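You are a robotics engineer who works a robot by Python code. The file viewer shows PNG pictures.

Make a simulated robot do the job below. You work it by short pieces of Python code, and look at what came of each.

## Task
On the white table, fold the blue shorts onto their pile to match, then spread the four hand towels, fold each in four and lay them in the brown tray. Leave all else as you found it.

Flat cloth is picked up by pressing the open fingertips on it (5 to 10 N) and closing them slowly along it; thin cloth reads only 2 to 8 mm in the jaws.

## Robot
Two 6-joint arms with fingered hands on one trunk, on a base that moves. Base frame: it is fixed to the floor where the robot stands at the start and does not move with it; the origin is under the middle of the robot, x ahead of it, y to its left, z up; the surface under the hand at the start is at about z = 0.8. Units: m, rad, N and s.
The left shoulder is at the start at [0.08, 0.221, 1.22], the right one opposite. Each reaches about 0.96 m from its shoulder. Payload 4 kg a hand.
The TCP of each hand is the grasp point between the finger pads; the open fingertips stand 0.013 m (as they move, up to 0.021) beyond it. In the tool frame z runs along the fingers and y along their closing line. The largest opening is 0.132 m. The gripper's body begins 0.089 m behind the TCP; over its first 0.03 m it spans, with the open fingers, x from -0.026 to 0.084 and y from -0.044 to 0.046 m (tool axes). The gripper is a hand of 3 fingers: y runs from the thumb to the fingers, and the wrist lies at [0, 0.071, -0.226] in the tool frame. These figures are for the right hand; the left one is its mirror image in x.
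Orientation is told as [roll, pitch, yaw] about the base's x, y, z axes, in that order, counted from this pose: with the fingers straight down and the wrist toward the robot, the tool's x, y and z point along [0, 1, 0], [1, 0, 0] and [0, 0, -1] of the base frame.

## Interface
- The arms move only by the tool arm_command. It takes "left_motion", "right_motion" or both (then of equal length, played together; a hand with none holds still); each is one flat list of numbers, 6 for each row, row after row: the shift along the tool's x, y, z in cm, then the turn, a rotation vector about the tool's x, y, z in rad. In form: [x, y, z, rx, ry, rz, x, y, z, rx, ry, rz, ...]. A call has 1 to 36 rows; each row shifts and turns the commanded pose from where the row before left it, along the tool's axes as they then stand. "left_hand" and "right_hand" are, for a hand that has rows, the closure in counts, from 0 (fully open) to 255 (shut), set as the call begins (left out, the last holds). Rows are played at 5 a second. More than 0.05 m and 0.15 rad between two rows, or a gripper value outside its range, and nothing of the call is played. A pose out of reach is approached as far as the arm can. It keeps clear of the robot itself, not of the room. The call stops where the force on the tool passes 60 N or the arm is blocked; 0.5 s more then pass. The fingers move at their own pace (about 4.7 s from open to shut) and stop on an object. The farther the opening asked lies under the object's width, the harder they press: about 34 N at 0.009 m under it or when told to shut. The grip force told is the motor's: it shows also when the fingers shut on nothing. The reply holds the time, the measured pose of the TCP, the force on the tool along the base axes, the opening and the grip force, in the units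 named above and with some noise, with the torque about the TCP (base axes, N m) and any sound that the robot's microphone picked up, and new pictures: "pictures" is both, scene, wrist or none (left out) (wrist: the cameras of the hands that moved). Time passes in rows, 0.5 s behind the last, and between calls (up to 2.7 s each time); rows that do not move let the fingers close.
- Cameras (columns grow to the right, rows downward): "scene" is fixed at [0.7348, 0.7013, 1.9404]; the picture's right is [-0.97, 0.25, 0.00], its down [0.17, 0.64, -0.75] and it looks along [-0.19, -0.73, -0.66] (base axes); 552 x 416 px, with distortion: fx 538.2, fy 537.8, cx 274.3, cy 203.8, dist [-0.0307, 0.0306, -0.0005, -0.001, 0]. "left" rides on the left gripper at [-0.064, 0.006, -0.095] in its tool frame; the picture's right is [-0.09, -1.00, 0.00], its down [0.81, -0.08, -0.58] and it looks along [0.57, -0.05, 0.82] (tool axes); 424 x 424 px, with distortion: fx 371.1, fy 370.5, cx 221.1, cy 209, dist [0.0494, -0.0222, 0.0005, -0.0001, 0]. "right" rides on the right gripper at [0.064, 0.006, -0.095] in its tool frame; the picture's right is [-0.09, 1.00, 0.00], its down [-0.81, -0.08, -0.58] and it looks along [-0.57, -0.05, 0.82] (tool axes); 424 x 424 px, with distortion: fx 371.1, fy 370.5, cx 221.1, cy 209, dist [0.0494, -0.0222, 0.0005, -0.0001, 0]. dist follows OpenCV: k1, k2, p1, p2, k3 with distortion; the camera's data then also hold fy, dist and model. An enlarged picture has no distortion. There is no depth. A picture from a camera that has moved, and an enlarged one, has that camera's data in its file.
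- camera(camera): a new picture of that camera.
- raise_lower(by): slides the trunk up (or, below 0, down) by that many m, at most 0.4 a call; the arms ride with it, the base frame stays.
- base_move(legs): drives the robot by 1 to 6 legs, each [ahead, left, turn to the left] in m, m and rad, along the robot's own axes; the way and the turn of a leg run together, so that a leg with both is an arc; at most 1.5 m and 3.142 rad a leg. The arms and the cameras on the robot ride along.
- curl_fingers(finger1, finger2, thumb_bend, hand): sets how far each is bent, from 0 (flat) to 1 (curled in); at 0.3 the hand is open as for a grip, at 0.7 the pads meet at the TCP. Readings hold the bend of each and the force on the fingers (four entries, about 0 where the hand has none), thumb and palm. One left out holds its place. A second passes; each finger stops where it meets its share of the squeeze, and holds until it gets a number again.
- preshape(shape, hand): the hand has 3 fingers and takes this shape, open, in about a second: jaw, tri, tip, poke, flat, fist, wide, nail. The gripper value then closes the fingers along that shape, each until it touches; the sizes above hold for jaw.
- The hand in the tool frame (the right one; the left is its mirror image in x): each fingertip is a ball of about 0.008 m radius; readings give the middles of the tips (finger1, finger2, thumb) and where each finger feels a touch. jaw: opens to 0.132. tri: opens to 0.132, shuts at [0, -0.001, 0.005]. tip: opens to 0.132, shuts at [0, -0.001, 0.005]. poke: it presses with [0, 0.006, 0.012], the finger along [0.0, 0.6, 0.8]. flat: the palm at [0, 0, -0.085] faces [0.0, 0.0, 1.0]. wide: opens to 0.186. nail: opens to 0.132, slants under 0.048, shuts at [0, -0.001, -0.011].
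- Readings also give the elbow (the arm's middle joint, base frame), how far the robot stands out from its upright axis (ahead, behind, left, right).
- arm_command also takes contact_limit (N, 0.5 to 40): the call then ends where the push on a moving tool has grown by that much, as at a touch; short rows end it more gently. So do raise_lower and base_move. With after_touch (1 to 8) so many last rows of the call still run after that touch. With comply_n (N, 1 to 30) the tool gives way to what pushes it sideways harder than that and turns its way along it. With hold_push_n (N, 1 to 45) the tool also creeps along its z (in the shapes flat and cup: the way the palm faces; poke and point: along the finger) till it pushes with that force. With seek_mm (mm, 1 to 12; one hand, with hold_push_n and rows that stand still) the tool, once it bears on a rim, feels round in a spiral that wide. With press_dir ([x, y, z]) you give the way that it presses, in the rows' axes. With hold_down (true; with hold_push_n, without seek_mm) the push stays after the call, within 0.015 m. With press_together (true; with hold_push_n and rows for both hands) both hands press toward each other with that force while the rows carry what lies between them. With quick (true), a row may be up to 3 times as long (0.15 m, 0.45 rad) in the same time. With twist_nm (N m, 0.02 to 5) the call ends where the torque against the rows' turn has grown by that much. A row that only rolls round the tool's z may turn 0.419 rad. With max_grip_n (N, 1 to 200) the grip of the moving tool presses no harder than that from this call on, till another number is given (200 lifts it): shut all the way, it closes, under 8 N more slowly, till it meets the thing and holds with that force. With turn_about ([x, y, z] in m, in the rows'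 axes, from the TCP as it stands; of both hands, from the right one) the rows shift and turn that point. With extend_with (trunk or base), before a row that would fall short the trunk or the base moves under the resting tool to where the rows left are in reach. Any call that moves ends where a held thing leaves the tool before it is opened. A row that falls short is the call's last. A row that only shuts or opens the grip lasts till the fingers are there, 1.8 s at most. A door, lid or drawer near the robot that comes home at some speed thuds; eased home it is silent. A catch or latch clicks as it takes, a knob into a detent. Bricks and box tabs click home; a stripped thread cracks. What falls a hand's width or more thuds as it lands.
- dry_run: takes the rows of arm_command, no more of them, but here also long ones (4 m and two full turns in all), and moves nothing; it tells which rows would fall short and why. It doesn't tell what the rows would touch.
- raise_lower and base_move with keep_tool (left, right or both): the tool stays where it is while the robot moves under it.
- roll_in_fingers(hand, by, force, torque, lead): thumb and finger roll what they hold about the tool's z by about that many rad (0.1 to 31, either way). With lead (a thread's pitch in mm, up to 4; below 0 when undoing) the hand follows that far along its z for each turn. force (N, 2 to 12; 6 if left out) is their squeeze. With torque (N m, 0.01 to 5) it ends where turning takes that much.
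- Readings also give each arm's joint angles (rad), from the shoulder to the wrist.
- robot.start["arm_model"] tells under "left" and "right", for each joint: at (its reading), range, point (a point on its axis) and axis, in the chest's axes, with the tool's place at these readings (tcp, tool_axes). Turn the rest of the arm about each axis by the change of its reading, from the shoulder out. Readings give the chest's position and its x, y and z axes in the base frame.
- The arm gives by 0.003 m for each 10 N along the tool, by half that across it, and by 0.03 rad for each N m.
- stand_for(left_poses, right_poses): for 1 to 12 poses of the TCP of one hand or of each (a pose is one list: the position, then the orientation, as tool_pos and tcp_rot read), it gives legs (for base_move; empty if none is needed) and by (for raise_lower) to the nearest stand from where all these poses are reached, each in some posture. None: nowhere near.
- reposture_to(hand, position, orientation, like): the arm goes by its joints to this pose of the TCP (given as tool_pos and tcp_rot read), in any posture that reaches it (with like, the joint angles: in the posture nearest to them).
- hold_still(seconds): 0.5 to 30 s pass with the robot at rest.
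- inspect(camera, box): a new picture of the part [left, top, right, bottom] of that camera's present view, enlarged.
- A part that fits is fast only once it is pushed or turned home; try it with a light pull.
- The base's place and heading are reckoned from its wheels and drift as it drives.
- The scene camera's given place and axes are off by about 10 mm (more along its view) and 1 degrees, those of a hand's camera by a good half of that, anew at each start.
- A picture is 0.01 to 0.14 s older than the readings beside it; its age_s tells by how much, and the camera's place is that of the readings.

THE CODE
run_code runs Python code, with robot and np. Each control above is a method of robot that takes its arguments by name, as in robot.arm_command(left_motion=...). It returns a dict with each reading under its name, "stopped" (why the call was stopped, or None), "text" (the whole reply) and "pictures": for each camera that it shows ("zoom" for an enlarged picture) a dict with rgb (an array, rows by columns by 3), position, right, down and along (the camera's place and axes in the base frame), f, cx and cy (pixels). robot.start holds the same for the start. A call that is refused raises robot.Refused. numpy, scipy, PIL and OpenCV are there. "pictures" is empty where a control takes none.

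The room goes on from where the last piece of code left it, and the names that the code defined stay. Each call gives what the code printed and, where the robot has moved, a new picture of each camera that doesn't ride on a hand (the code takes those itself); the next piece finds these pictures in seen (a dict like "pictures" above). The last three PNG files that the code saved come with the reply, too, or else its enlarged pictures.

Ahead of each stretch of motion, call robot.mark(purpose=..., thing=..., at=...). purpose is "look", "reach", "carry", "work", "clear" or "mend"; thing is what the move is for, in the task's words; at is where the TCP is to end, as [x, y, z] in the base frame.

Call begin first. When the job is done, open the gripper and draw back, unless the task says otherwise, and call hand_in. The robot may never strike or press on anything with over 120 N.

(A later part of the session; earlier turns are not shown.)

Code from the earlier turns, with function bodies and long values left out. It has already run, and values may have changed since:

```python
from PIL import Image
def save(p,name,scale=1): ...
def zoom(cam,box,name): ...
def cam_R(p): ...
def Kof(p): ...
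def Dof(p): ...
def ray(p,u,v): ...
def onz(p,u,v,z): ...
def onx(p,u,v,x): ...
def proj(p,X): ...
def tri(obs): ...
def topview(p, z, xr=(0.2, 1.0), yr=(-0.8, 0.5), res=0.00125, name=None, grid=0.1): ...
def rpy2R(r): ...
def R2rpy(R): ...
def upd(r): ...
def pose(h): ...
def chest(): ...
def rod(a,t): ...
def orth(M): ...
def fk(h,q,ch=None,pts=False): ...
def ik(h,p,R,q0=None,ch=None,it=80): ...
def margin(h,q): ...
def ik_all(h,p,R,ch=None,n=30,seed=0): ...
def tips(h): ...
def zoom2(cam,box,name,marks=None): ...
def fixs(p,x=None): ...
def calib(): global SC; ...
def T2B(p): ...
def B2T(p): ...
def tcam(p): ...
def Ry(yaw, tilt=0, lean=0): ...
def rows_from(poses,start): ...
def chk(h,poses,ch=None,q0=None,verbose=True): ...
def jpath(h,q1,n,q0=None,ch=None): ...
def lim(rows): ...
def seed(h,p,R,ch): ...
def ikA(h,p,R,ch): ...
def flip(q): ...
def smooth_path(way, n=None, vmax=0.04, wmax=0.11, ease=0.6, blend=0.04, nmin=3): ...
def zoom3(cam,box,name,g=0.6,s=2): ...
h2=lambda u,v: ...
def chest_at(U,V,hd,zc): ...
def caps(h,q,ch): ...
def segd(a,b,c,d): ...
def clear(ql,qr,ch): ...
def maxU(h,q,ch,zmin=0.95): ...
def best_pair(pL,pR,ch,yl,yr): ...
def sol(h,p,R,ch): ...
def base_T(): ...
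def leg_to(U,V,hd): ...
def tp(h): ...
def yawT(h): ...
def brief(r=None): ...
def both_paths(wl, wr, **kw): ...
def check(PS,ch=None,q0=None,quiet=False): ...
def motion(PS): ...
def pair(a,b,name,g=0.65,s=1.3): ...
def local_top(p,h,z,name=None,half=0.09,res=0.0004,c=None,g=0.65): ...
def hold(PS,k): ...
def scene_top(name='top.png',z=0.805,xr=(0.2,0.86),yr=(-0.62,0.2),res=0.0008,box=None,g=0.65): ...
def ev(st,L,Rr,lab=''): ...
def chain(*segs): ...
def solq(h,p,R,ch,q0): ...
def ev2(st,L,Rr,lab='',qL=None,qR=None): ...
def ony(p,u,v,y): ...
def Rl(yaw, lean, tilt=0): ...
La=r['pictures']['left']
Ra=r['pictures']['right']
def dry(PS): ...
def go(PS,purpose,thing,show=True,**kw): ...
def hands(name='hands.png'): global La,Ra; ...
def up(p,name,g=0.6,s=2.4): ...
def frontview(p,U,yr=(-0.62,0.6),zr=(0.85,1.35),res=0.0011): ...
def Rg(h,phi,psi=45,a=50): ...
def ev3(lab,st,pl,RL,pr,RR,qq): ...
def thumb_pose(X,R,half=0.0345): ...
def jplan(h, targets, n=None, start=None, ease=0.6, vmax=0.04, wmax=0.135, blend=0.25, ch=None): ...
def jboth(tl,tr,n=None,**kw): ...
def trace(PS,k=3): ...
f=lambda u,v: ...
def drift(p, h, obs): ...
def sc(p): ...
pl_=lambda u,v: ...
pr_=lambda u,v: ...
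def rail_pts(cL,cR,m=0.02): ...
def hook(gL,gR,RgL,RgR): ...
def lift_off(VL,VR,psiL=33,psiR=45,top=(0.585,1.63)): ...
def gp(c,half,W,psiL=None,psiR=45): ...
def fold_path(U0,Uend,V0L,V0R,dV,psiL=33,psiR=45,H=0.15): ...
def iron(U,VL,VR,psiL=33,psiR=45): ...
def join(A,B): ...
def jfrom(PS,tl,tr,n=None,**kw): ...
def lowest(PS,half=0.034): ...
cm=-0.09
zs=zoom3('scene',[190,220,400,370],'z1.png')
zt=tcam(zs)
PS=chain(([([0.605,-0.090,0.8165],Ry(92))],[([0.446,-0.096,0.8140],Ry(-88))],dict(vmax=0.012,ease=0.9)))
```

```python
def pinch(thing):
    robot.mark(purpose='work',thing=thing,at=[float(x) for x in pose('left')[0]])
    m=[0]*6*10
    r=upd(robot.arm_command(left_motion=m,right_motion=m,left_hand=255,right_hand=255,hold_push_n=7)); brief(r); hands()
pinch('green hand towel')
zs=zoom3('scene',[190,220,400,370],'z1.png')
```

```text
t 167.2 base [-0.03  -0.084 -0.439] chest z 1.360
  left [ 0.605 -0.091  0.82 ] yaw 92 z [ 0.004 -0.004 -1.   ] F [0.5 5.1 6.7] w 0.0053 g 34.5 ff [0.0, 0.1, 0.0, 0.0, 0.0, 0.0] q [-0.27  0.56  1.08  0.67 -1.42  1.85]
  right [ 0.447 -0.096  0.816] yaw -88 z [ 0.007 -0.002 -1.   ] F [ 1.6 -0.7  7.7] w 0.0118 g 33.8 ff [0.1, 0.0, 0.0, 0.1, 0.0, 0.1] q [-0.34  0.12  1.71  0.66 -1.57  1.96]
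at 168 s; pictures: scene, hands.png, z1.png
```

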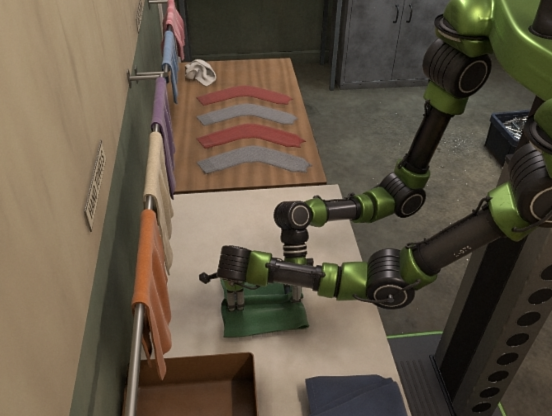

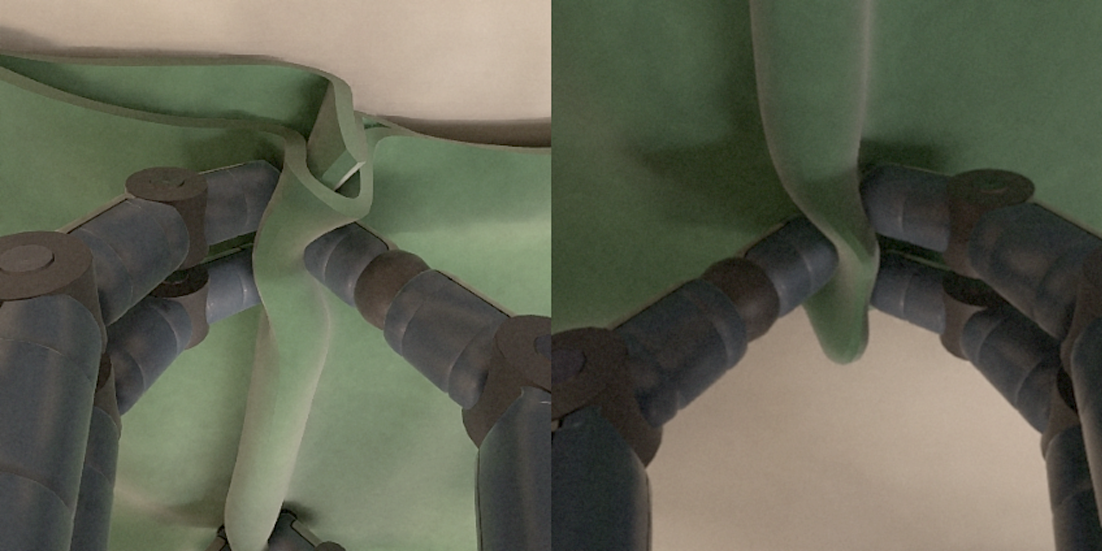

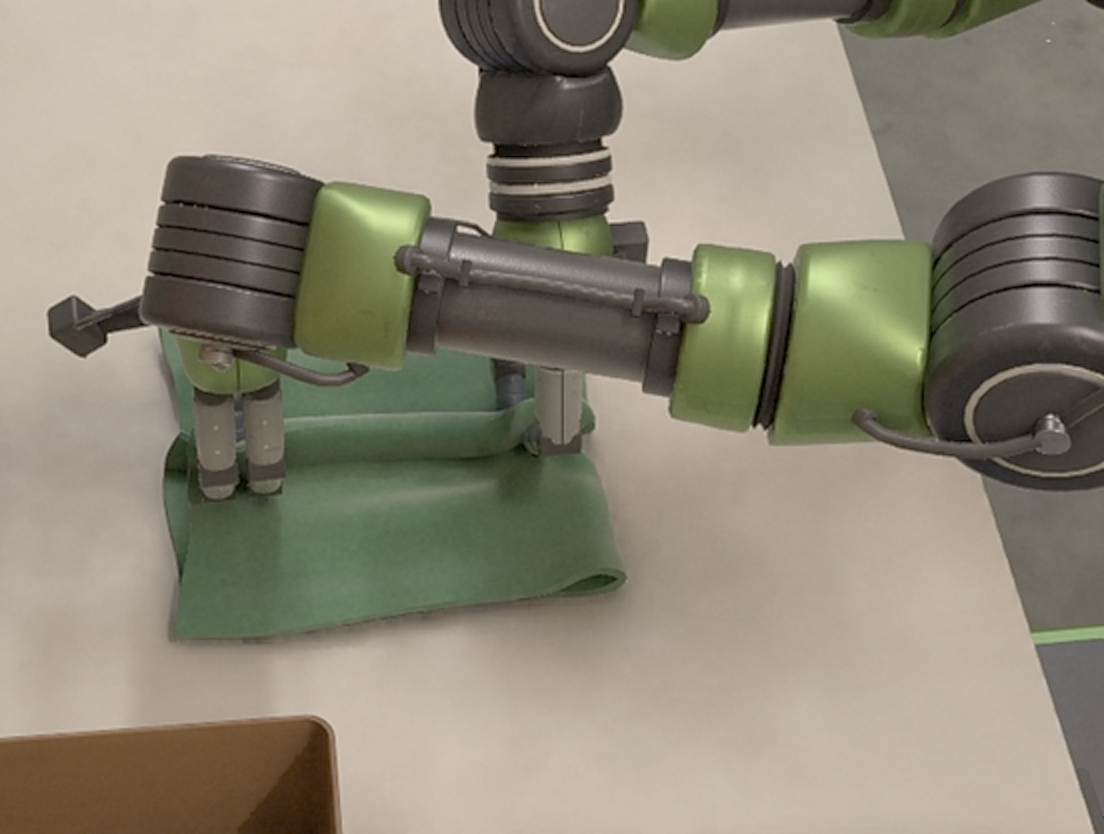

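```python
def pairpose(C,th,hs,yl,yr,ll,lr):
    t=np.radians(th); d=np.array([np.cos(t),np.sin(t),0])*hs
    return (np.array(C)+d,Rl(yl,ll)),(np.array(C)-d,Rl(yr,lr))
def pairs(W): 
    X=[pairpose(*w) for w in W]; return [x[0] for x in X],[x[1] for x in X]
C0=(tp('left')+tp('right'))/2; hs=np.linalg.norm((tp('left')-tp('right'))[:2])/2; print(C0,hs)
W2=[([0.535,-0.09,0.885],10,hs,98,-80,4,6),([0.565,-0.08,0.95],40,hs,125,-52,18,32),([0.615,-0.05,1.015],80,hs,158,-12,32,54)]
wl,wr=pairs(W2); PS=chain((wl,wr,dict(vmax=0.025,wmax=0.11,ease=0.6,blend=0.03))); q=check(PS); print(dry(PS))
qq=dict(q); st=(-0.025,0.15,10,1.36)
for lab,w in [('over',([0.66,0.30,1.01],90,hs,168,-3,32,52)),('t0',([0.755,0.30,0.93],90,hs,168,-3,28,42)),('t1',([0.73,0.30,0.87],90,hs,168,-3,25,32)),('t2',([0.69,0.30,0.835],90,hs,168,-3,18,22))]:
    a,b=pairpose(*w); ev3(lab,st,a[0],a[1],b[0],b[1],qq)
```

```text
[ 0.526 -0.093  0.818] 0.07881167426212946
left n 20 err 0.0002 margin 0.13 dq 0.07 maxU 0.693 elbow 1.00 [-0.197  0.212  1.985  0.066 -0.97   2.873]
right n 20 err 0.0002 margin 0.02 dq 0.11 maxU 0.625 elbow 0.99 [-0.377  0.326  1.927  0.036 -1.969  0.537]
clearance min 0.026 at 2, end 0.036
True
over      m 0.16 0.05 cl 0.029 [-0.15  0.33  1.79  0.21 -0.89  2.84] [-0.38  0.48  1.67 -0.09 -1.96  0.55] el [0.17 0.39 1.02] [0.27 0.06 1.05] mU 0.69 0.68
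t0        m 0.25 0.29 cl 0.030 [-0.15  0.56  1.21  0.27 -0.62  2.75] [-0.27  0.76  1.    0.02 -1.72  0.49] el [0.25 0.39 1.06] [0.35 0.07 1.12] mU 0.79 0.78
t1        m 0.28 0.31 cl 0.027 [-0.15  0.51  1.15  0.29 -0.56  2.72] [-0.26  0.81  0.77  0.09 -1.7   0.49] el [0.23 0.39 1.05] [0.36 0.07 1.13] mU 0.73 0.73
t2        m 0.23 0.26 cl 0.027 [-0.15  0.45  1.19  0.25 -0.66  2.77] [-0.26  0.84  0.63  0.17 -1.75  0.49] el [0.21 0.39 1.04] [0.37 0.08 1.14] mU 0.70 0.73
at 170 s; pictures: scene
```

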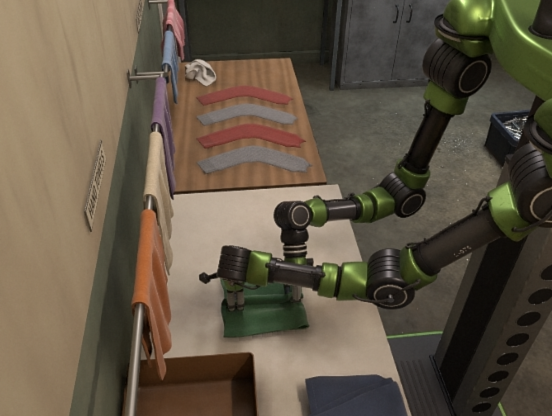

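```python
wl,wr=pairs([([0.53,-0.092,0.88],5,hs,95,-84,2,3)]); PS=chain((wl,wr,dict(vmax=0.015,ease=0.6)))
r=go(PS,'carry','green hand towel')
zs=zoom3('scene',[190,220,400,370],'z1.png')
```

```text
t 174.9 base [-0.03  -0.084 -0.439] chest z 1.360
  left [ 0.608 -0.084  0.877] yaw 95 z [ 0.026  0.    -1.   ] F [-1.1  3.8  1.1] w 0.0053 g 34.2 ff [0.1, 0.0, 0.0, 0.0, 0.1, 0.0] q [-0.26  0.54  1.28  0.64 -1.52  1.98]
  right [ 0.451 -0.099  0.877] yaw -84 z [ 0.044 -0.002 -0.999] F [ 1.8 -0.5 -1.3] w 0.0118 g 34.2 ff [0.1, 0.1, 0.0, 0.1, 0.0, 0.1] q [-0.33  0.16  1.85  0.67 -1.74  1.98]
at 175 s; pictures: scene, hands.png, z1.png
```

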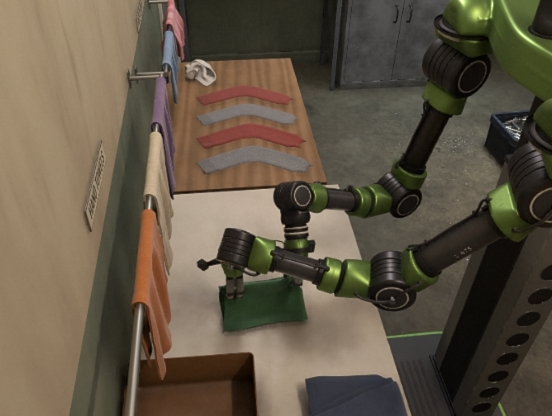

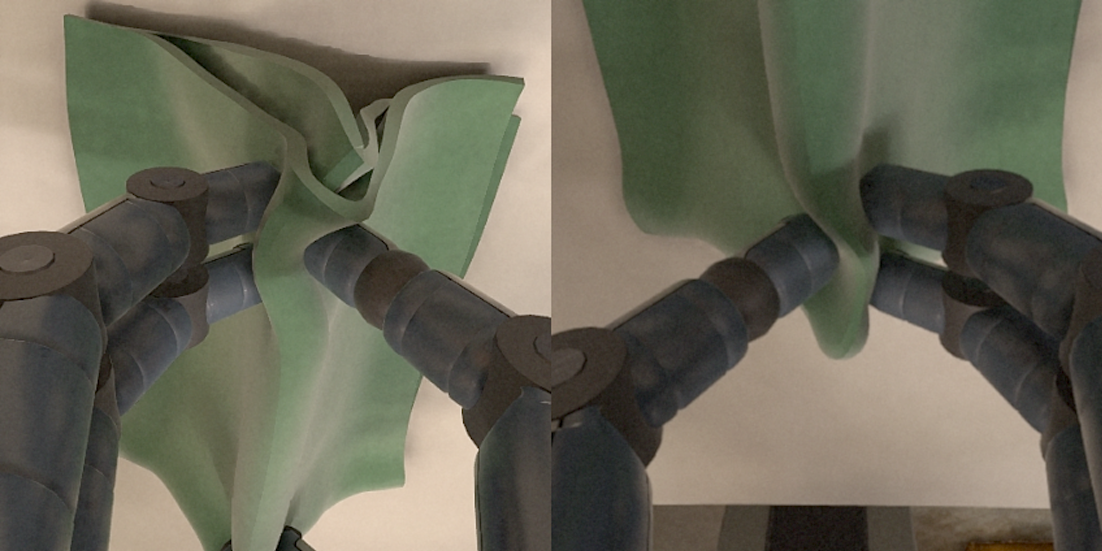

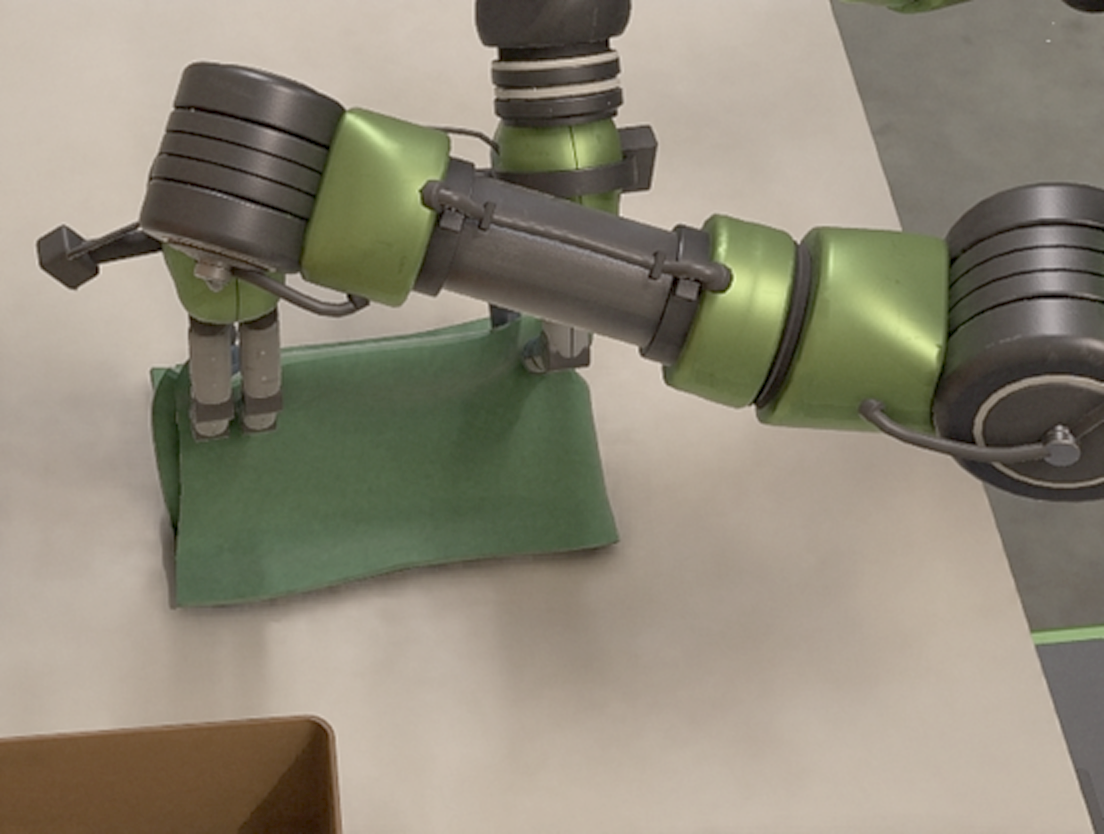

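```python
hs2=hs-0.0015
wl,wr=pairs([([0.565,-0.08,0.95],40,hs2,125,-52,18,32),([0.615,-0.05,1.015],80,hs2,158,-12,32,54)]); PS=chain((wl,wr,dict(vmax=0.025,wmax=0.11,ease=0.6,blend=0.03))); q=check(PS)
r=go(PS,'carry','green hand towel')
zs=zoom3('scene',[150,190,400,370],'z1.png')
```

```text
left n 18 err 0.0002 margin 0.13 dq 0.07 maxU 0.692 elbow 1.00 [-0.201  0.211  1.989  0.062 -0.97   2.876]
right n 18 err 0.0002 margin 0.02 dq 0.11 maxU 0.625 elbow 1.00 [-0.381  0.326  1.929  0.035 -1.969  0.54 ]
clearance min 0.026 at 3, end 0.033
t 178.9 base [-0.03  -0.084 -0.439] chest z 1.360
  left [0.628 0.025 1.016] yaw 154 z [ 0.534  0.001 -0.846] F [1.4 0.1 2.1] w 0.0053 g 34.1 ff [0.1, 0.0, 0.0, 0.0, 0.1, 0.0] q [-0.21  0.2   2.    0.06 -0.97  2.88]
  right [ 0.601 -0.124  1.016] yaw -20 z [ 0.811  0.002 -0.585] F [ 1.3  3.9 -0.9] w 0.0114 g 34.0 ff [0.1, 0.1, 0.0, 0.1, 0.1, 0.0] q [-0.39  0.32  1.94  0.03 -1.97  0.54]
at 179 s; pictures: scene, hands.png, z1.png
```

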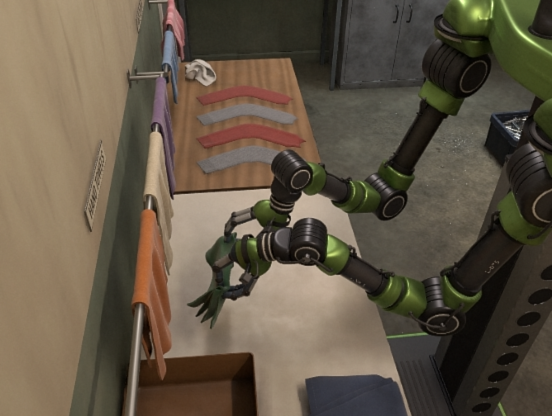

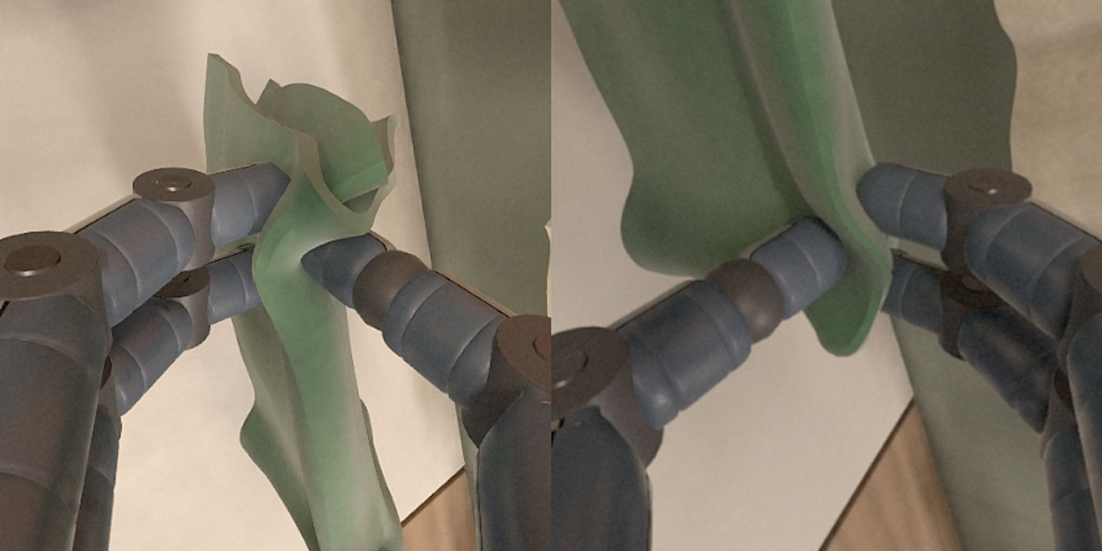

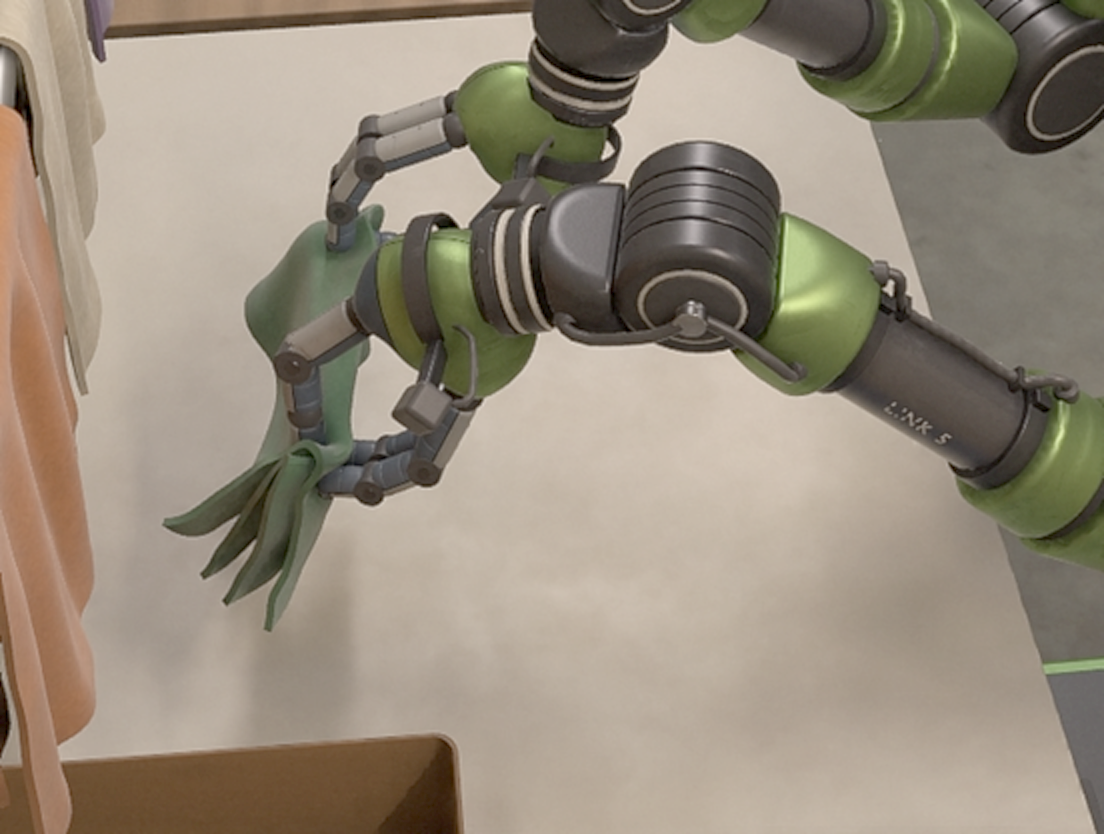

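```python
zt=tcam(zs); print([ony(zt,*h2(*uv),0.055).round(3) for uv in [(165,522),(204,576),(226,602),(268,629)]])
robot.mark(purpose='carry',thing='green hand towel',at=list(T2B([0.60,0.37,1.016])))
r=upd(robot.base_move(legs=[leg_to(-0.025,0.145,10)])); brief(r); hands()
zs=zoom2('scene',[140,300,340,416],'z1.png',np.r_[tips('left'),tips('right')])
```

```text
[array([0.713, 0.055, 1.006]), array([0.698, 0.055, 0.96 ]), array([0.688, 0.055, 0.937]), array([0.668, 0.055, 0.911])]
t 181.8 base [-0.03   0.143 10.504] chest z 1.360
  left [0.6   0.377 1.016] yaw 165 z [ 0.525  0.101 -0.845] F [0.9 0.7 2.3] w 0.0053 g 34.1 ff [0.1, 0.1, 0.1, 0.0, 0.1, 0.0] q [-0.21  0.2   2.    0.06 -0.97  2.88]
  right [0.601 0.225 1.016] yaw -9 z [ 0.796  0.154 -0.585] F [ 0.6  3.6 -1.2] w 0.0114 g 34.0 ff [0.1, 0.0, 0.1, 0.0, 0.0, 0.0] q [-0.39  0.32  1.94  0.03 -1.97  0.54]
at 182 s; pictures: scene, hands.png, z1.png
```

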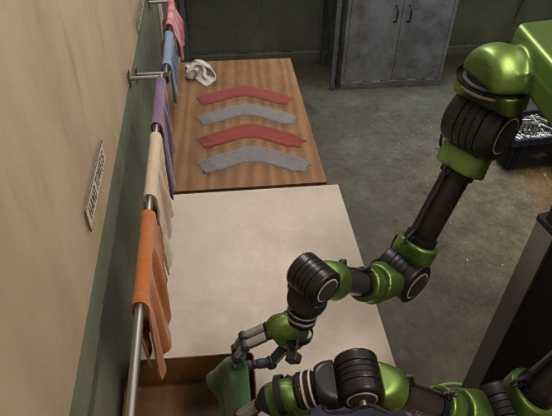

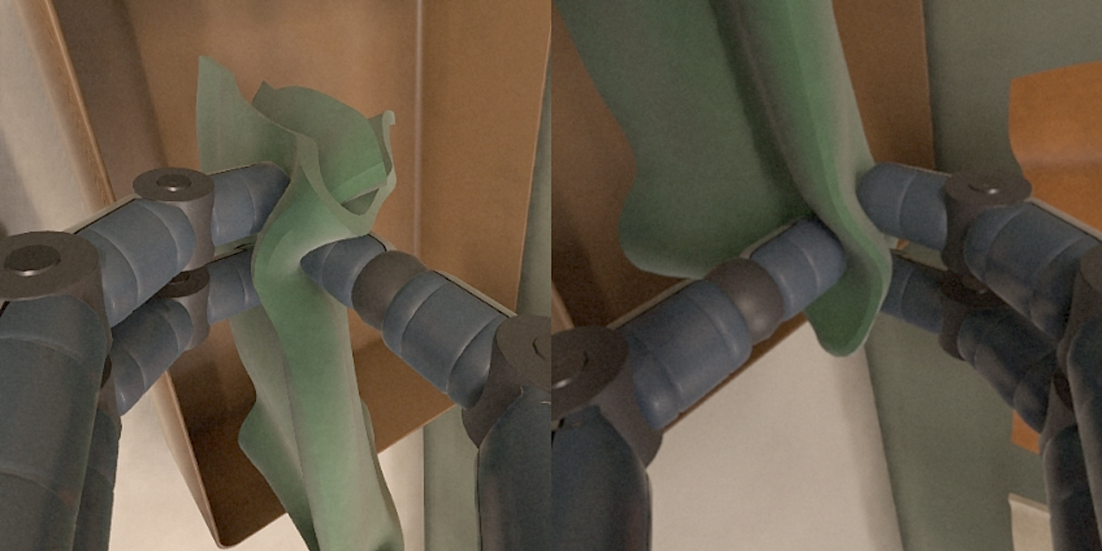

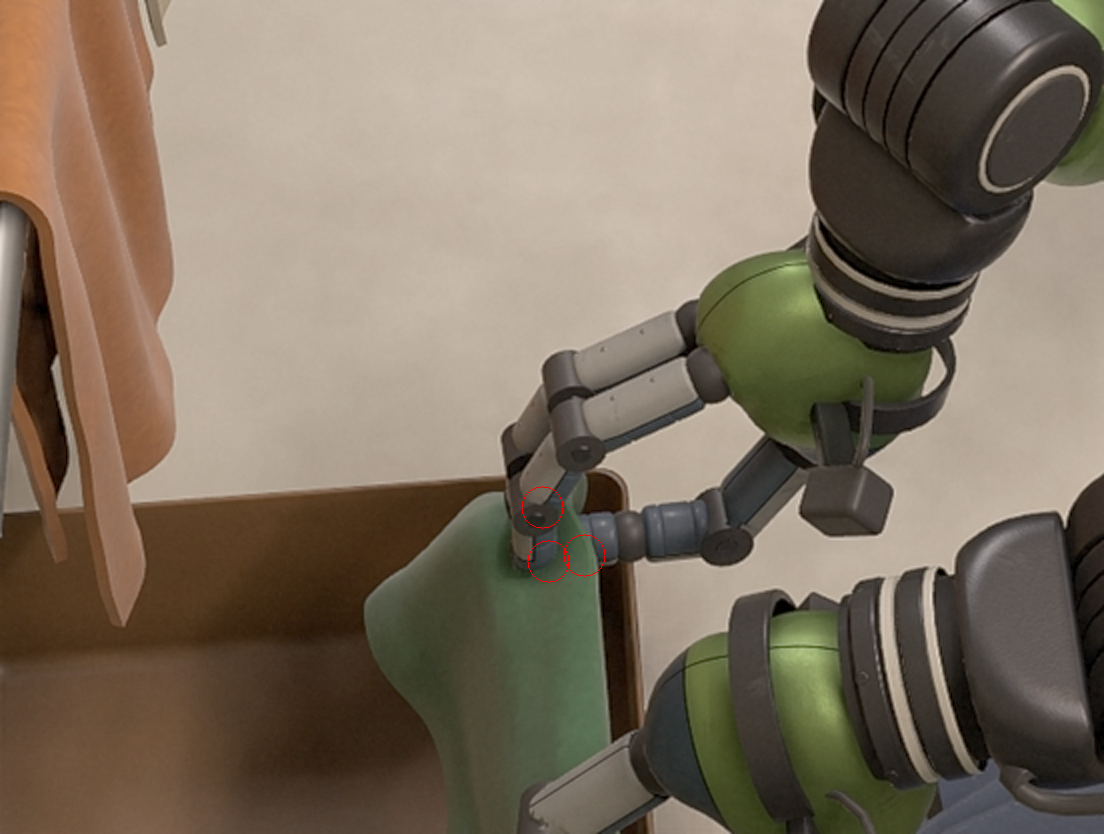

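```python
Lt=tcam(La)
print('near rim',onz(Lt,*pl_(100,150),0.904),onz(Lt,*pl_(160,370),0.904),'right corner',onz(Lt,*pl_(220,546),0.904),'far rim',onz(Lt,*pl_(517,303),0.904),onz(Lt,*pl_(545,100),0.904),'far floor',onz(Lt,*pl_(418,100),0.806),'near floor',onz(Lt,*pl_(150,60),0.806))
def tray_path(dz=0.0,Vc=0.305,Uend=0.675,hs=0.076):
    W=[([0.68,Vc,0.975+dz*0.4],90,hs,167,-6,30,48),([0.742,Vc,0.905+dz],90,hs,168,-4,28,38),([0.728,Vc,0.878+dz],90,hs,168,-3,26,32),([Uend+0.018,Vc,0.85+dz],90,hs,168,-3,22,25),([Uend,Vc,0.84+dz],90,hs,168,-3,20+dz*200,22+dz*200)]
    wl,wr=pairs(W); return chain((wl,wr,dict(vmax=0.014,wmax=0.06,ease=0.6,blend=0.008)))
PS=tray_path(); q=check(PS); print(dry(PS))
```

```text
near rim [0.584 0.39  0.904] [0.579 0.282 0.904] right corner [0.58  0.137 0.904] far rim [0.855 0.197 0.904] [0.859 0.352 0.904] far floor [0.845 0.348 0.806] near floor [0.64  0.411 0.806]
left n 25 err 0.0002 margin 0.13 dq 0.08 maxU 0.748 elbow 1.00 [-0.151  0.399  1.28   0.266 -0.663  2.752]
right n 25 err 0.0002 margin 0.04 dq 0.11 maxU 0.745 elbow 1.02 [-0.276  0.784  0.763  0.173 -1.812  0.525]
clearance min 0.021 at 24, end 0.021
True
at 183 s; pictures: scene
```

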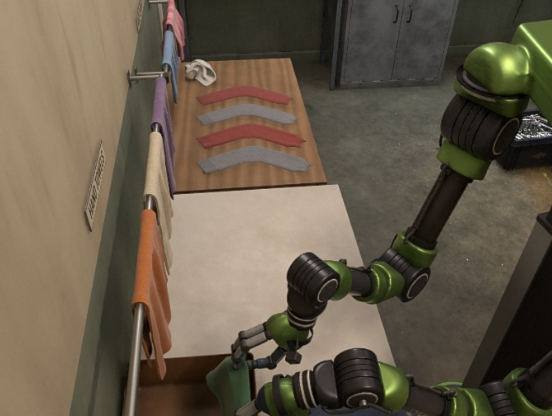

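```python
def tray_path(dz=0.0,Vc=0.305,Uend=0.68,hs=0.076):
    W=[([0.685,Vc,0.975+dz*0.4],90,hs,167,-6,30,48),([0.755,Vc,0.905+dz],90,hs,168,-4,28,39),([0.74,Vc,0.878+dz],90,hs,168,-3,26,33),([Uend+0.02,Vc,0.85+dz],90,hs,168,-3,22,26),([Uend,Vc,0.838+dz],90,hs,168,-3,21+dz*200,23+dz*200)]
    wl,wr=pairs(W); return chain((wl,wr,dict(vmax=0.015,wmax=0.06,ease=0.6,blend=0.008)))
PS=tray_path(); q=check(PS)
r=go(PS,'carry','green hand towel')
zs=zoom3('scene',[130,310,300,416],'z1.png')
```

```text
left n 24 err 0.0002 margin 0.13 dq 0.09 maxU 0.765 elbow 1.00 [-0.151  0.404  1.258  0.278 -0.63   2.737]
right n 24 err 0.0002 margin 0.04 dq 0.13 maxU 0.750 elbow 1.02 [-0.276  0.79   0.745  0.164 -1.785  0.52 ]
clearance min 0.021 at 23, end 0.021
t 187.8 base [-0.03   0.142 10.504] chest z 1.360
  left [0.68  0.381 0.838] yaw 167 z [ 0.364  0.002 -0.932] F [1.3 1.7 2.7] w 0.0057 g 34.3 ff [0.0, 0.1, 0.0, 0.0, 0.0, 0.1] q [-0.15  0.39  1.28  0.28 -0.63  2.74]
  right [0.681 0.23  0.839] yaw -3 z [ 0.395  0.    -0.919] F [0.7 2.2 0.6] w 0.0110 g 34.2 ff [0.1, 0.0, 0.0, 0.0, 0.0, 0.0] q [-0.28  0.77  0.79  0.16 -1.8   0.53]
at 188 s; pictures: scene, hands.png, z1.png
```

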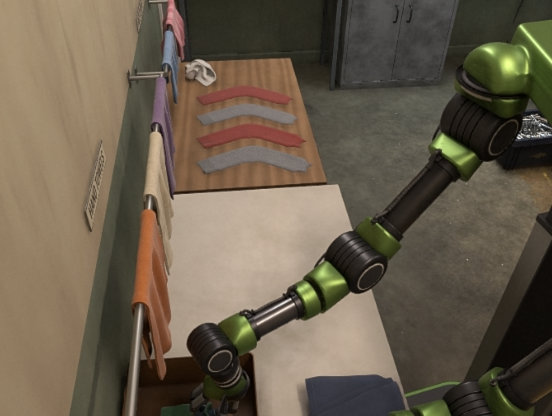

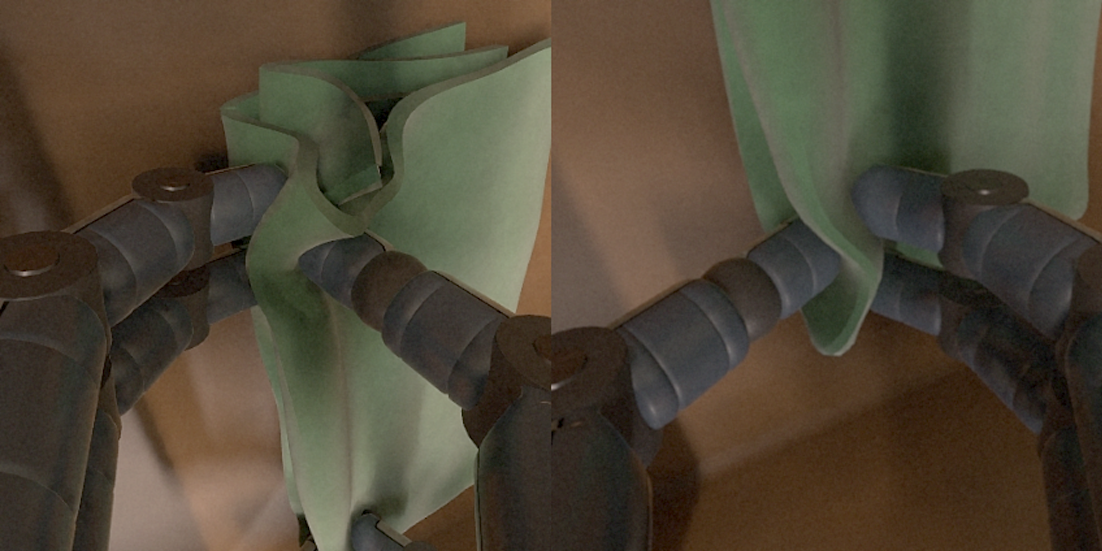

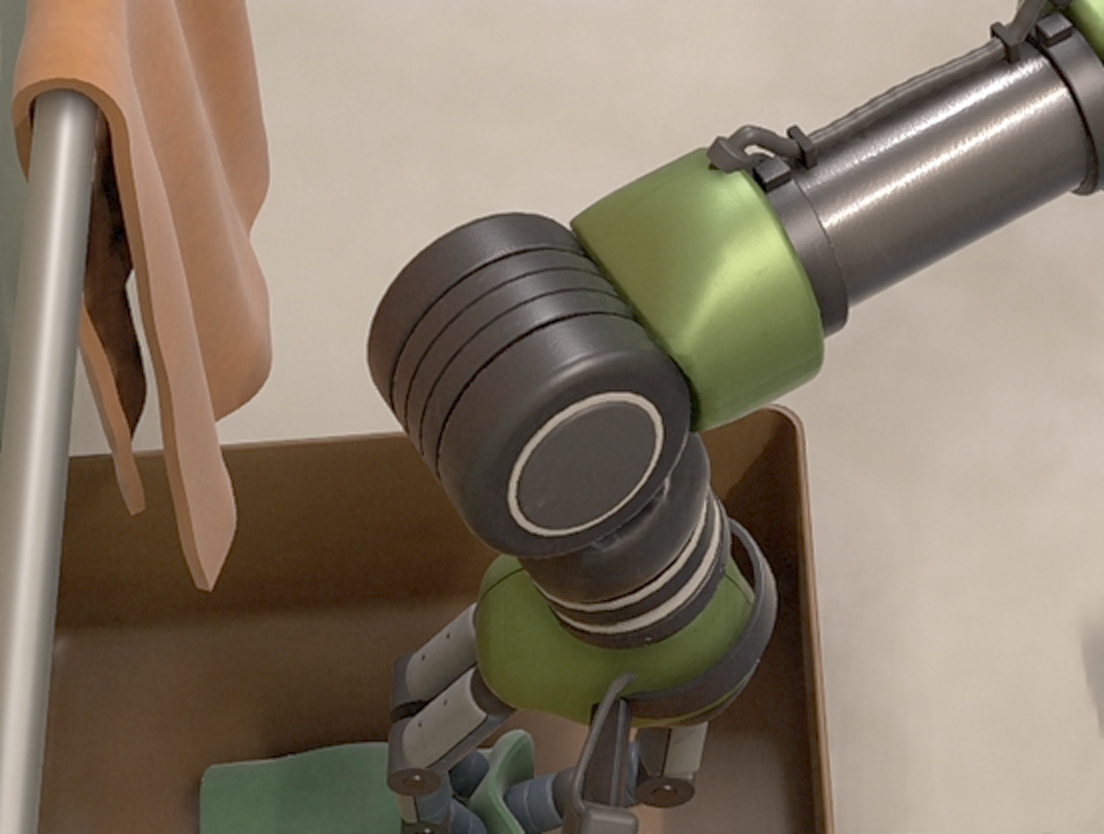

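```python
Lt=tcam(La);Rt_=tcam(Ra)
print('L1',onz(Lt,*pl_(465,22),0.808),'L2',onz(Lt,*pl_(508,47),0.812),'top',onz(Lt,*pl_(550,42),0.82),'top R',onz(Lt,*pl_(480,480),0.818),'bulge',onz(Lt,*pl_(222,108),0.815))
print('R top',onz(Rt_,*pr_(1086,215),0.818),'R low',onz(Rt_,*pr_(940,266),0.81),'scene top R',onz(tcam(zs),*h2(202,770),0.818))
z2=zoom3('right',[220,80,424,284],'z2.png')
```

```text
L1 [0.75  0.419 0.808] L2 [0.762 0.411 0.812] top [0.768 0.412 0.82 ] top R [0.774 0.199 0.818] bulge [0.678 0.413 0.815]
R top [0.781 0.199 0.818] R low [0.726 0.195 0.81 ] scene top R [0.787 0.19  0.818]
at 188 s; pictures: z2.png
```

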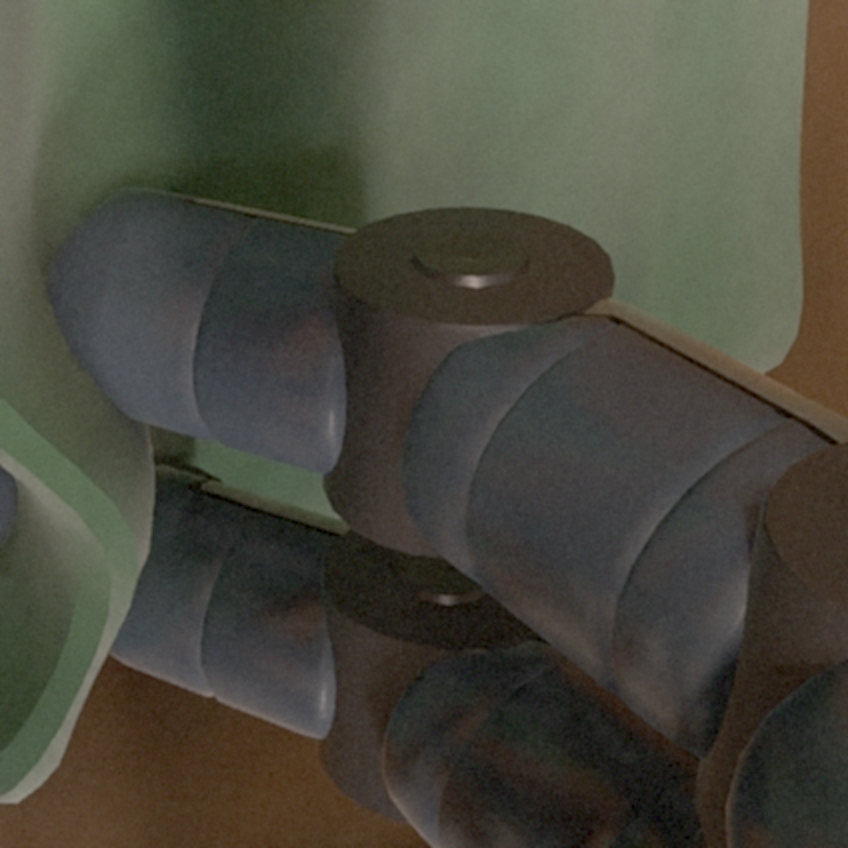

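```python
wl,wr=pairs([([0.666,0.305,0.836],90,0.076,168,-3,15,18)]); PS=chain((wl,wr,dict(n=3))); q=check(PS)
r=go(PS,'carry','green hand towel',show=False)
def release_path(U,z,Vc=0.305,hs=0.076,ll=15,lr=18):
    a=pairs([([U+0.010,Vc,z+0.004],90,hs,168,-3,ll,lr)]); b=pairs([([U+0.008,Vc,z+0.05],90,hs,168,-3,ll+2,lr+8),([0.655,Vc-0.01,0.985],90,hs+0.015,150,5,25,48)])
    return chain((a[0],a[1],dict(n=4,ease=0)),(b[0],b[1],dict(vmax=0.018,wmax=0.08,ease=0.7,blend=0.02)))
PS=release_path(0.666,0.836); q=check(PS)
r=go(PS,'clear','green hand towel',left_hand=195,right_hand=190)
zs=zoom3('scene',[130,310,300,416],'z1.png')
```

```text
left n 3 err 0.0002 margin 0.21 dq 0.06 maxU 0.681 elbow 1.03 [-0.153  0.421  1.27   0.232 -0.758  2.791]
right n 3 err 0.0001 margin 0.17 dq 0.05 maxU 0.726 elbow 1.12 [-0.271  0.817  0.694  0.204 -1.839  0.523]
clearance min 0.020 at 0, end 0.022
t 189.1 base [-0.03   0.142 10.504] chest z 1.360
  left [0.667 0.381 0.836] yaw 168 z [ 0.258 -0.006 -0.966] F [1.9 1.1 3. ] w 0.0057 g 34.1 ff [0.0, 0.1, 0.1, 0.0, 0.1, 0.1] q [-0.15  0.42  1.28  0.24 -0.76  2.8 ]
  right [0.666 0.23  0.836] yaw -3 z [ 0.309 -0.004 -0.951] F [0.9 2.7 0.6] w 0.0110 g 34.9 ff [0.1, 0.0, 0.1, 0.0, 0.0, 0.0] q [-0.28  0.8   0.73  0.2  -1.85  0.53]
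left n 15 err 0.0001 margin 0.19 dq 0.07 maxU 0.700 elbow 1.03 [-0.099  0.397  1.687  0.458 -1.082  2.452]
right n 15 err 0.0051 margin 0.00 dq 0.13 maxU 0.736 elbow 1.04 [-0.354  0.475  1.64  -0.133 -2.007  0.411]
clearance min 0.021 at 0, end 0.059
t 192.9 base [-0.03   0.142 10.504] chest z 1.360
  left [0.655 0.386 0.984] yaw 147 z [ 0.419  0.006 -0.908] F [0.9 4.9 1.8] w 0.0319 g 0.1 ff [0.0, 0.0, 0.1, 0.0, 0.0, 0.0] q [-0.1   0.39  1.7   0.45 -1.09  2.46]
  right [0.655 0.203 0.983] yaw 7 z [ 0.746  0.005 -0.666] F [ 0.9 -0.6 -0.9] w 0.0331 g 0.0 ff [0.0, 0.1, 0.1, 0.0, 0.0, 0.0] q [-0.35  0.46  1.66 -0.13 -2.02  0.41]
at 193 s; pictures: scene, hands.png, z1.png
```

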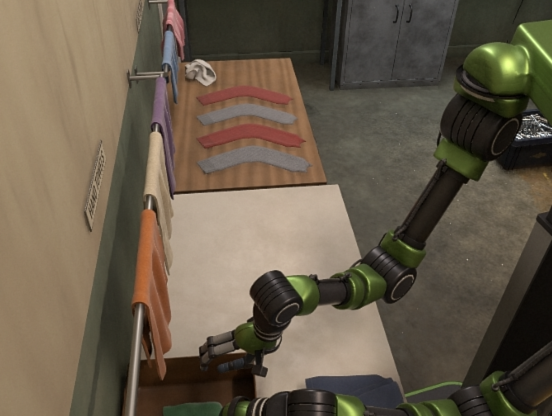

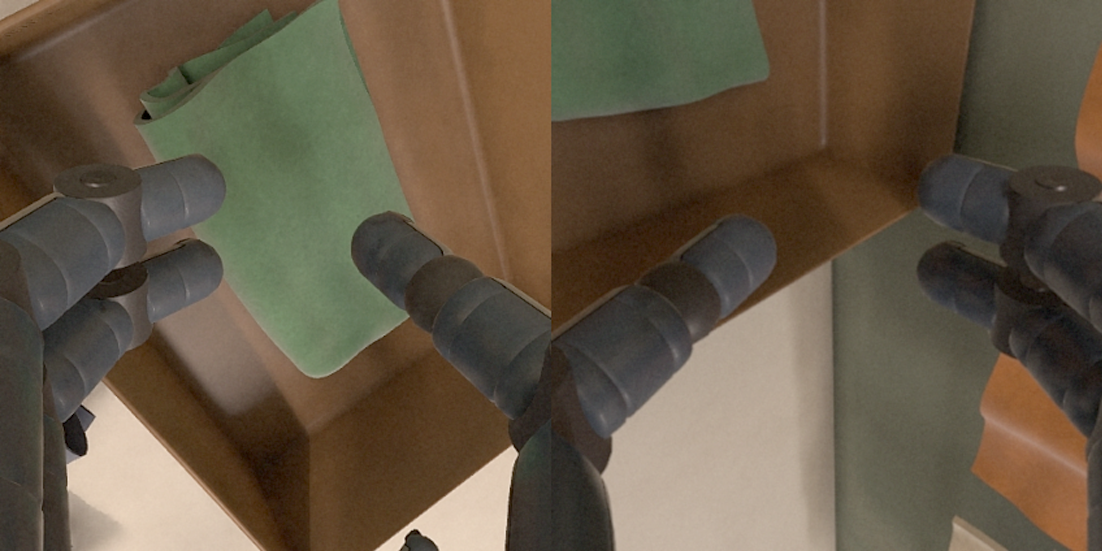

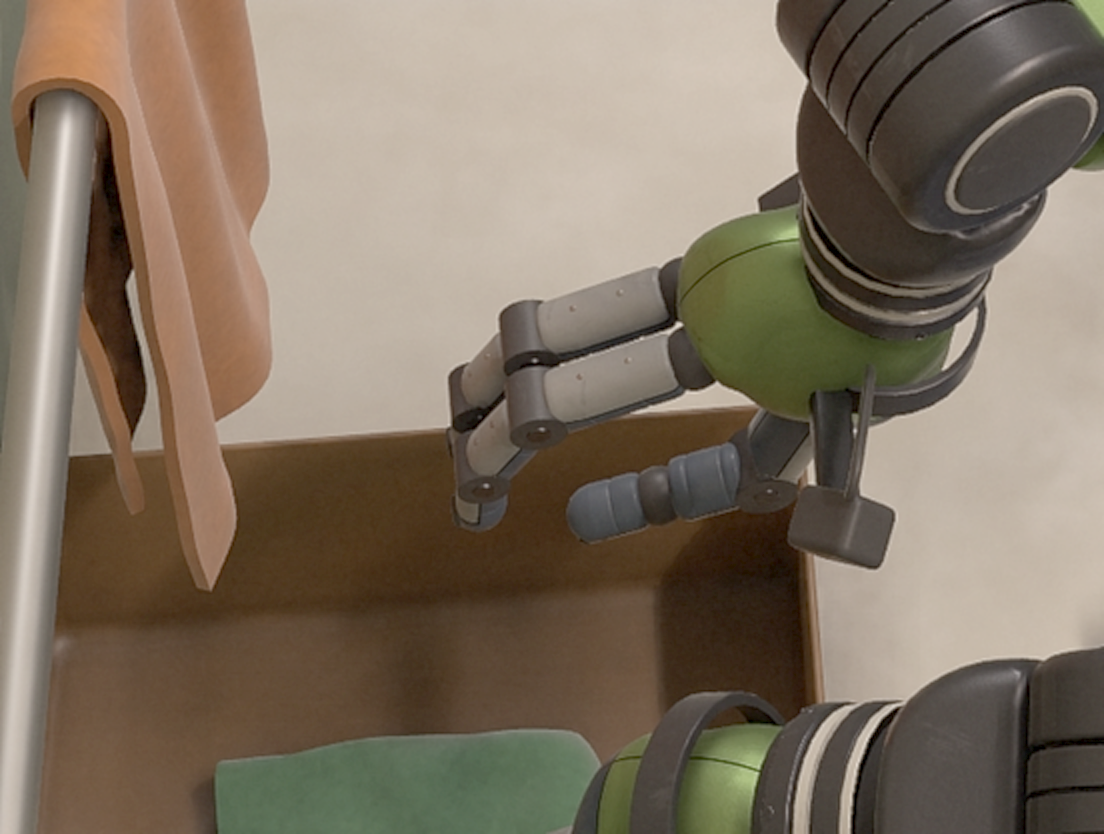

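```python
z2=zoom3('left',[90,0,290,130],'z2.png')
im=topview(tcam(La),0.822,(0.56,0.88),(0.12,0.48),0.0005,grid=0.05); Image.fromarray((255*(im/255.)**0.65).astype(np.uint8)).save('top.png')
print(tri([(tcam(La),*pl_(408,318)),(tcam(Ra),*pr_(768,78))]),onz(tcam(Ra),*pr_(768,78),0.82),onz(tcam(zs),*h2(217,764),0.82))
```

```text
(array([0.737, 0.215, 0.853]), [array([10.8,  2.6]), array([-14.4,  -6.6])]) [0.776 0.199 0.82 ] [0.782 0.189 0.82 ]
at 193 s; pictures: z2.png, top.png
```

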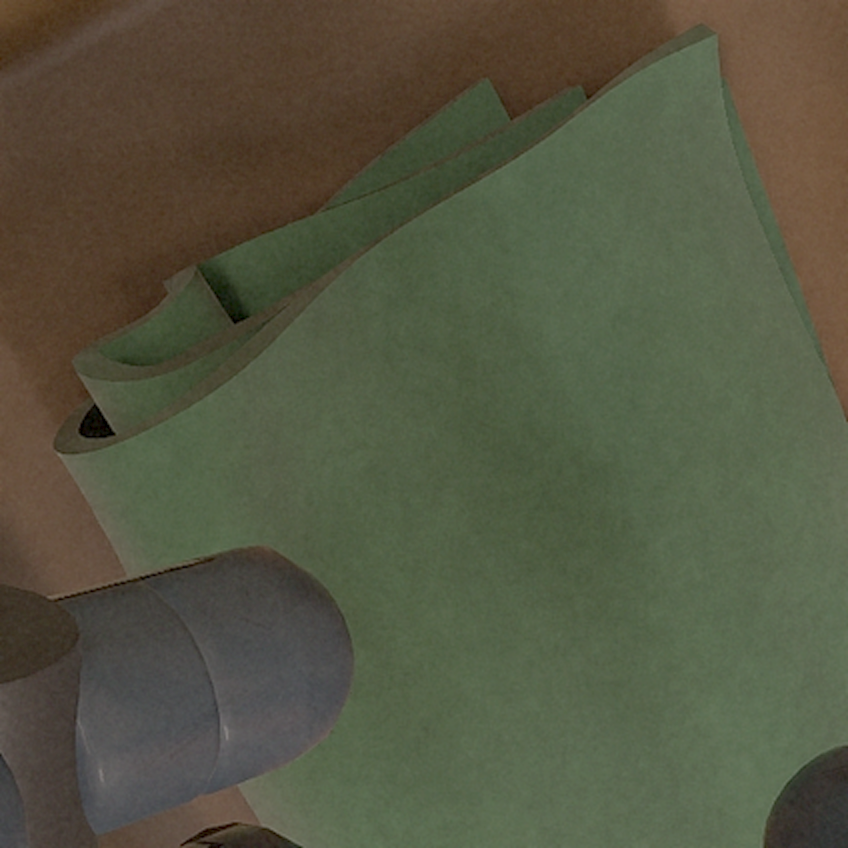

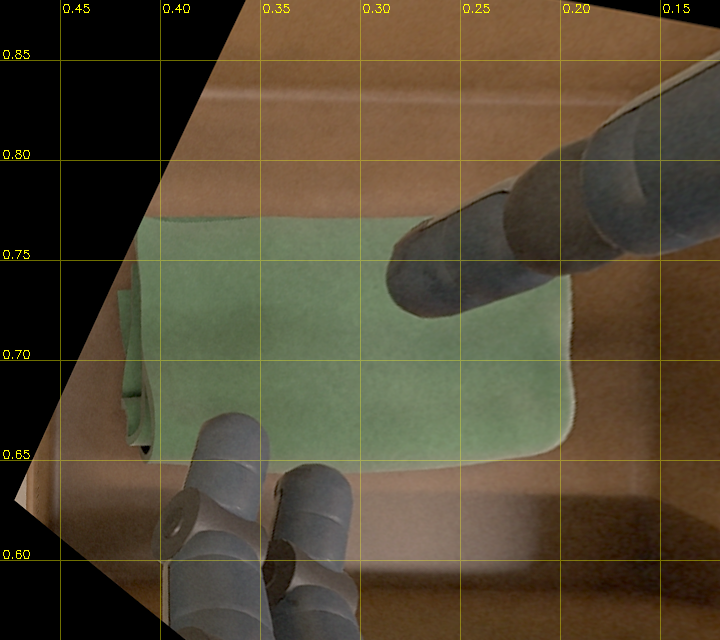

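```python
RgL=Rg('left',32,42); RgR=Rg('right',32,42)
sA=lambda j7:np.array([0,0.3,0,1.5,0,-0.7,j7])
PS=jboth([([0.62,0.33,1.03],Rl(60,55),sA(1.0)),([0.68,0.243,1.015],RgL,sA(-0.7))],[([0.68,-0.003,1.015],RgR,sA(-0.7))],ease=0.4,wmax=0.14)
q=check(PS); trace(PS); lowest(PS,0.045)
r=go(PS,'reach','orange hand towel',left_hand=110,right_hand=110)
zs=zoom3('scene',[110,220,270,400],'z1.png')
```

```text
left n 30 err 0.0000 margin 0.46 dq 0.15 maxU 0.712 elbow 1.00 [-0.296  0.204  1.594  0.023 -0.653 -0.698]
right n 30 err 0.0002 margin 0.03 dq 0.06 maxU 0.734 elbow 0.98 [ 0.273 -0.013  1.856  0.298 -0.729 -0.988]
clearance min 0.064 at 0, end 0.187
left (np.float64(1.1316403705219358), np.float64(0.14674483005679914)) [[0.65, 0.39, 0.99], [0.64, 0.39, 0.99], [0.64, 0.38, 1.0], [0.63, 0.35, 1.02], [0.65, 0.33, 1.03], [0.68, 0.32, 1.04], [0.69, 0.3, 1.05], [0.69, 0.28, 1.04], [0.69, 0.26, 1.03], [0.68, 0.24, 1.02]]
right (np.float64(1.0585818396186466), np.float64(0.05555877760479243)) [[0.67, 0.2, 0.98], [0.68, 0.19, 0.97], [0.7, 0.17, 0.97], [0.71, 0.15, 0.97], [0.71, 0.13, 0.98], [0.71, 0.1, 0.99], [0.7, 0.07, 0.99], [0.7, 0.04, 1.0], [0.69, 0.02, 1.01], [0.68, -0.0, 1.02]]
left lowest [0.952, 0.956, 0.962, 0.972, 0.986, 0.992, 0.996, 0.997, 0.986, 0.971, 0.958, 0.949, 0.943, 0.938, 0.935]
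right lowest [0.935, 0.93, 0.925, 0.922, 0.918, 0.912, 0.908, 0.906, 0.907, 0.909, 0.912, 0.917, 0.922, 0.927, 0.931]
t 200.2 base [-0.03   0.142 10.504] chest z 1.360
  left [0.68  0.242 1.015] yaw -133 z [ 0.845 -0.515  0.142] F [1.  2.1 1.6] w 0.0745 g 0.1 ff [0.0, 0.0, 0.0, 0.1, 0.1, 0.0] q [-0.3   0.2   1.61  0.03 -0.66 -0.7 ]
  right [ 0.679 -0.003  1.017] yaw 132 z [0.847 0.514 0.133] F [-0.2  0.6 -1.3] w 0.0749 g 0.1 ff [0.1, 0.0, 0.0, 0.0, 0.1, 0.0] q [ 0.27 -0.02  1.88  0.29 -0.75 -0.98]
at 200 s; pictures: scene, hands.png, z1.png
```

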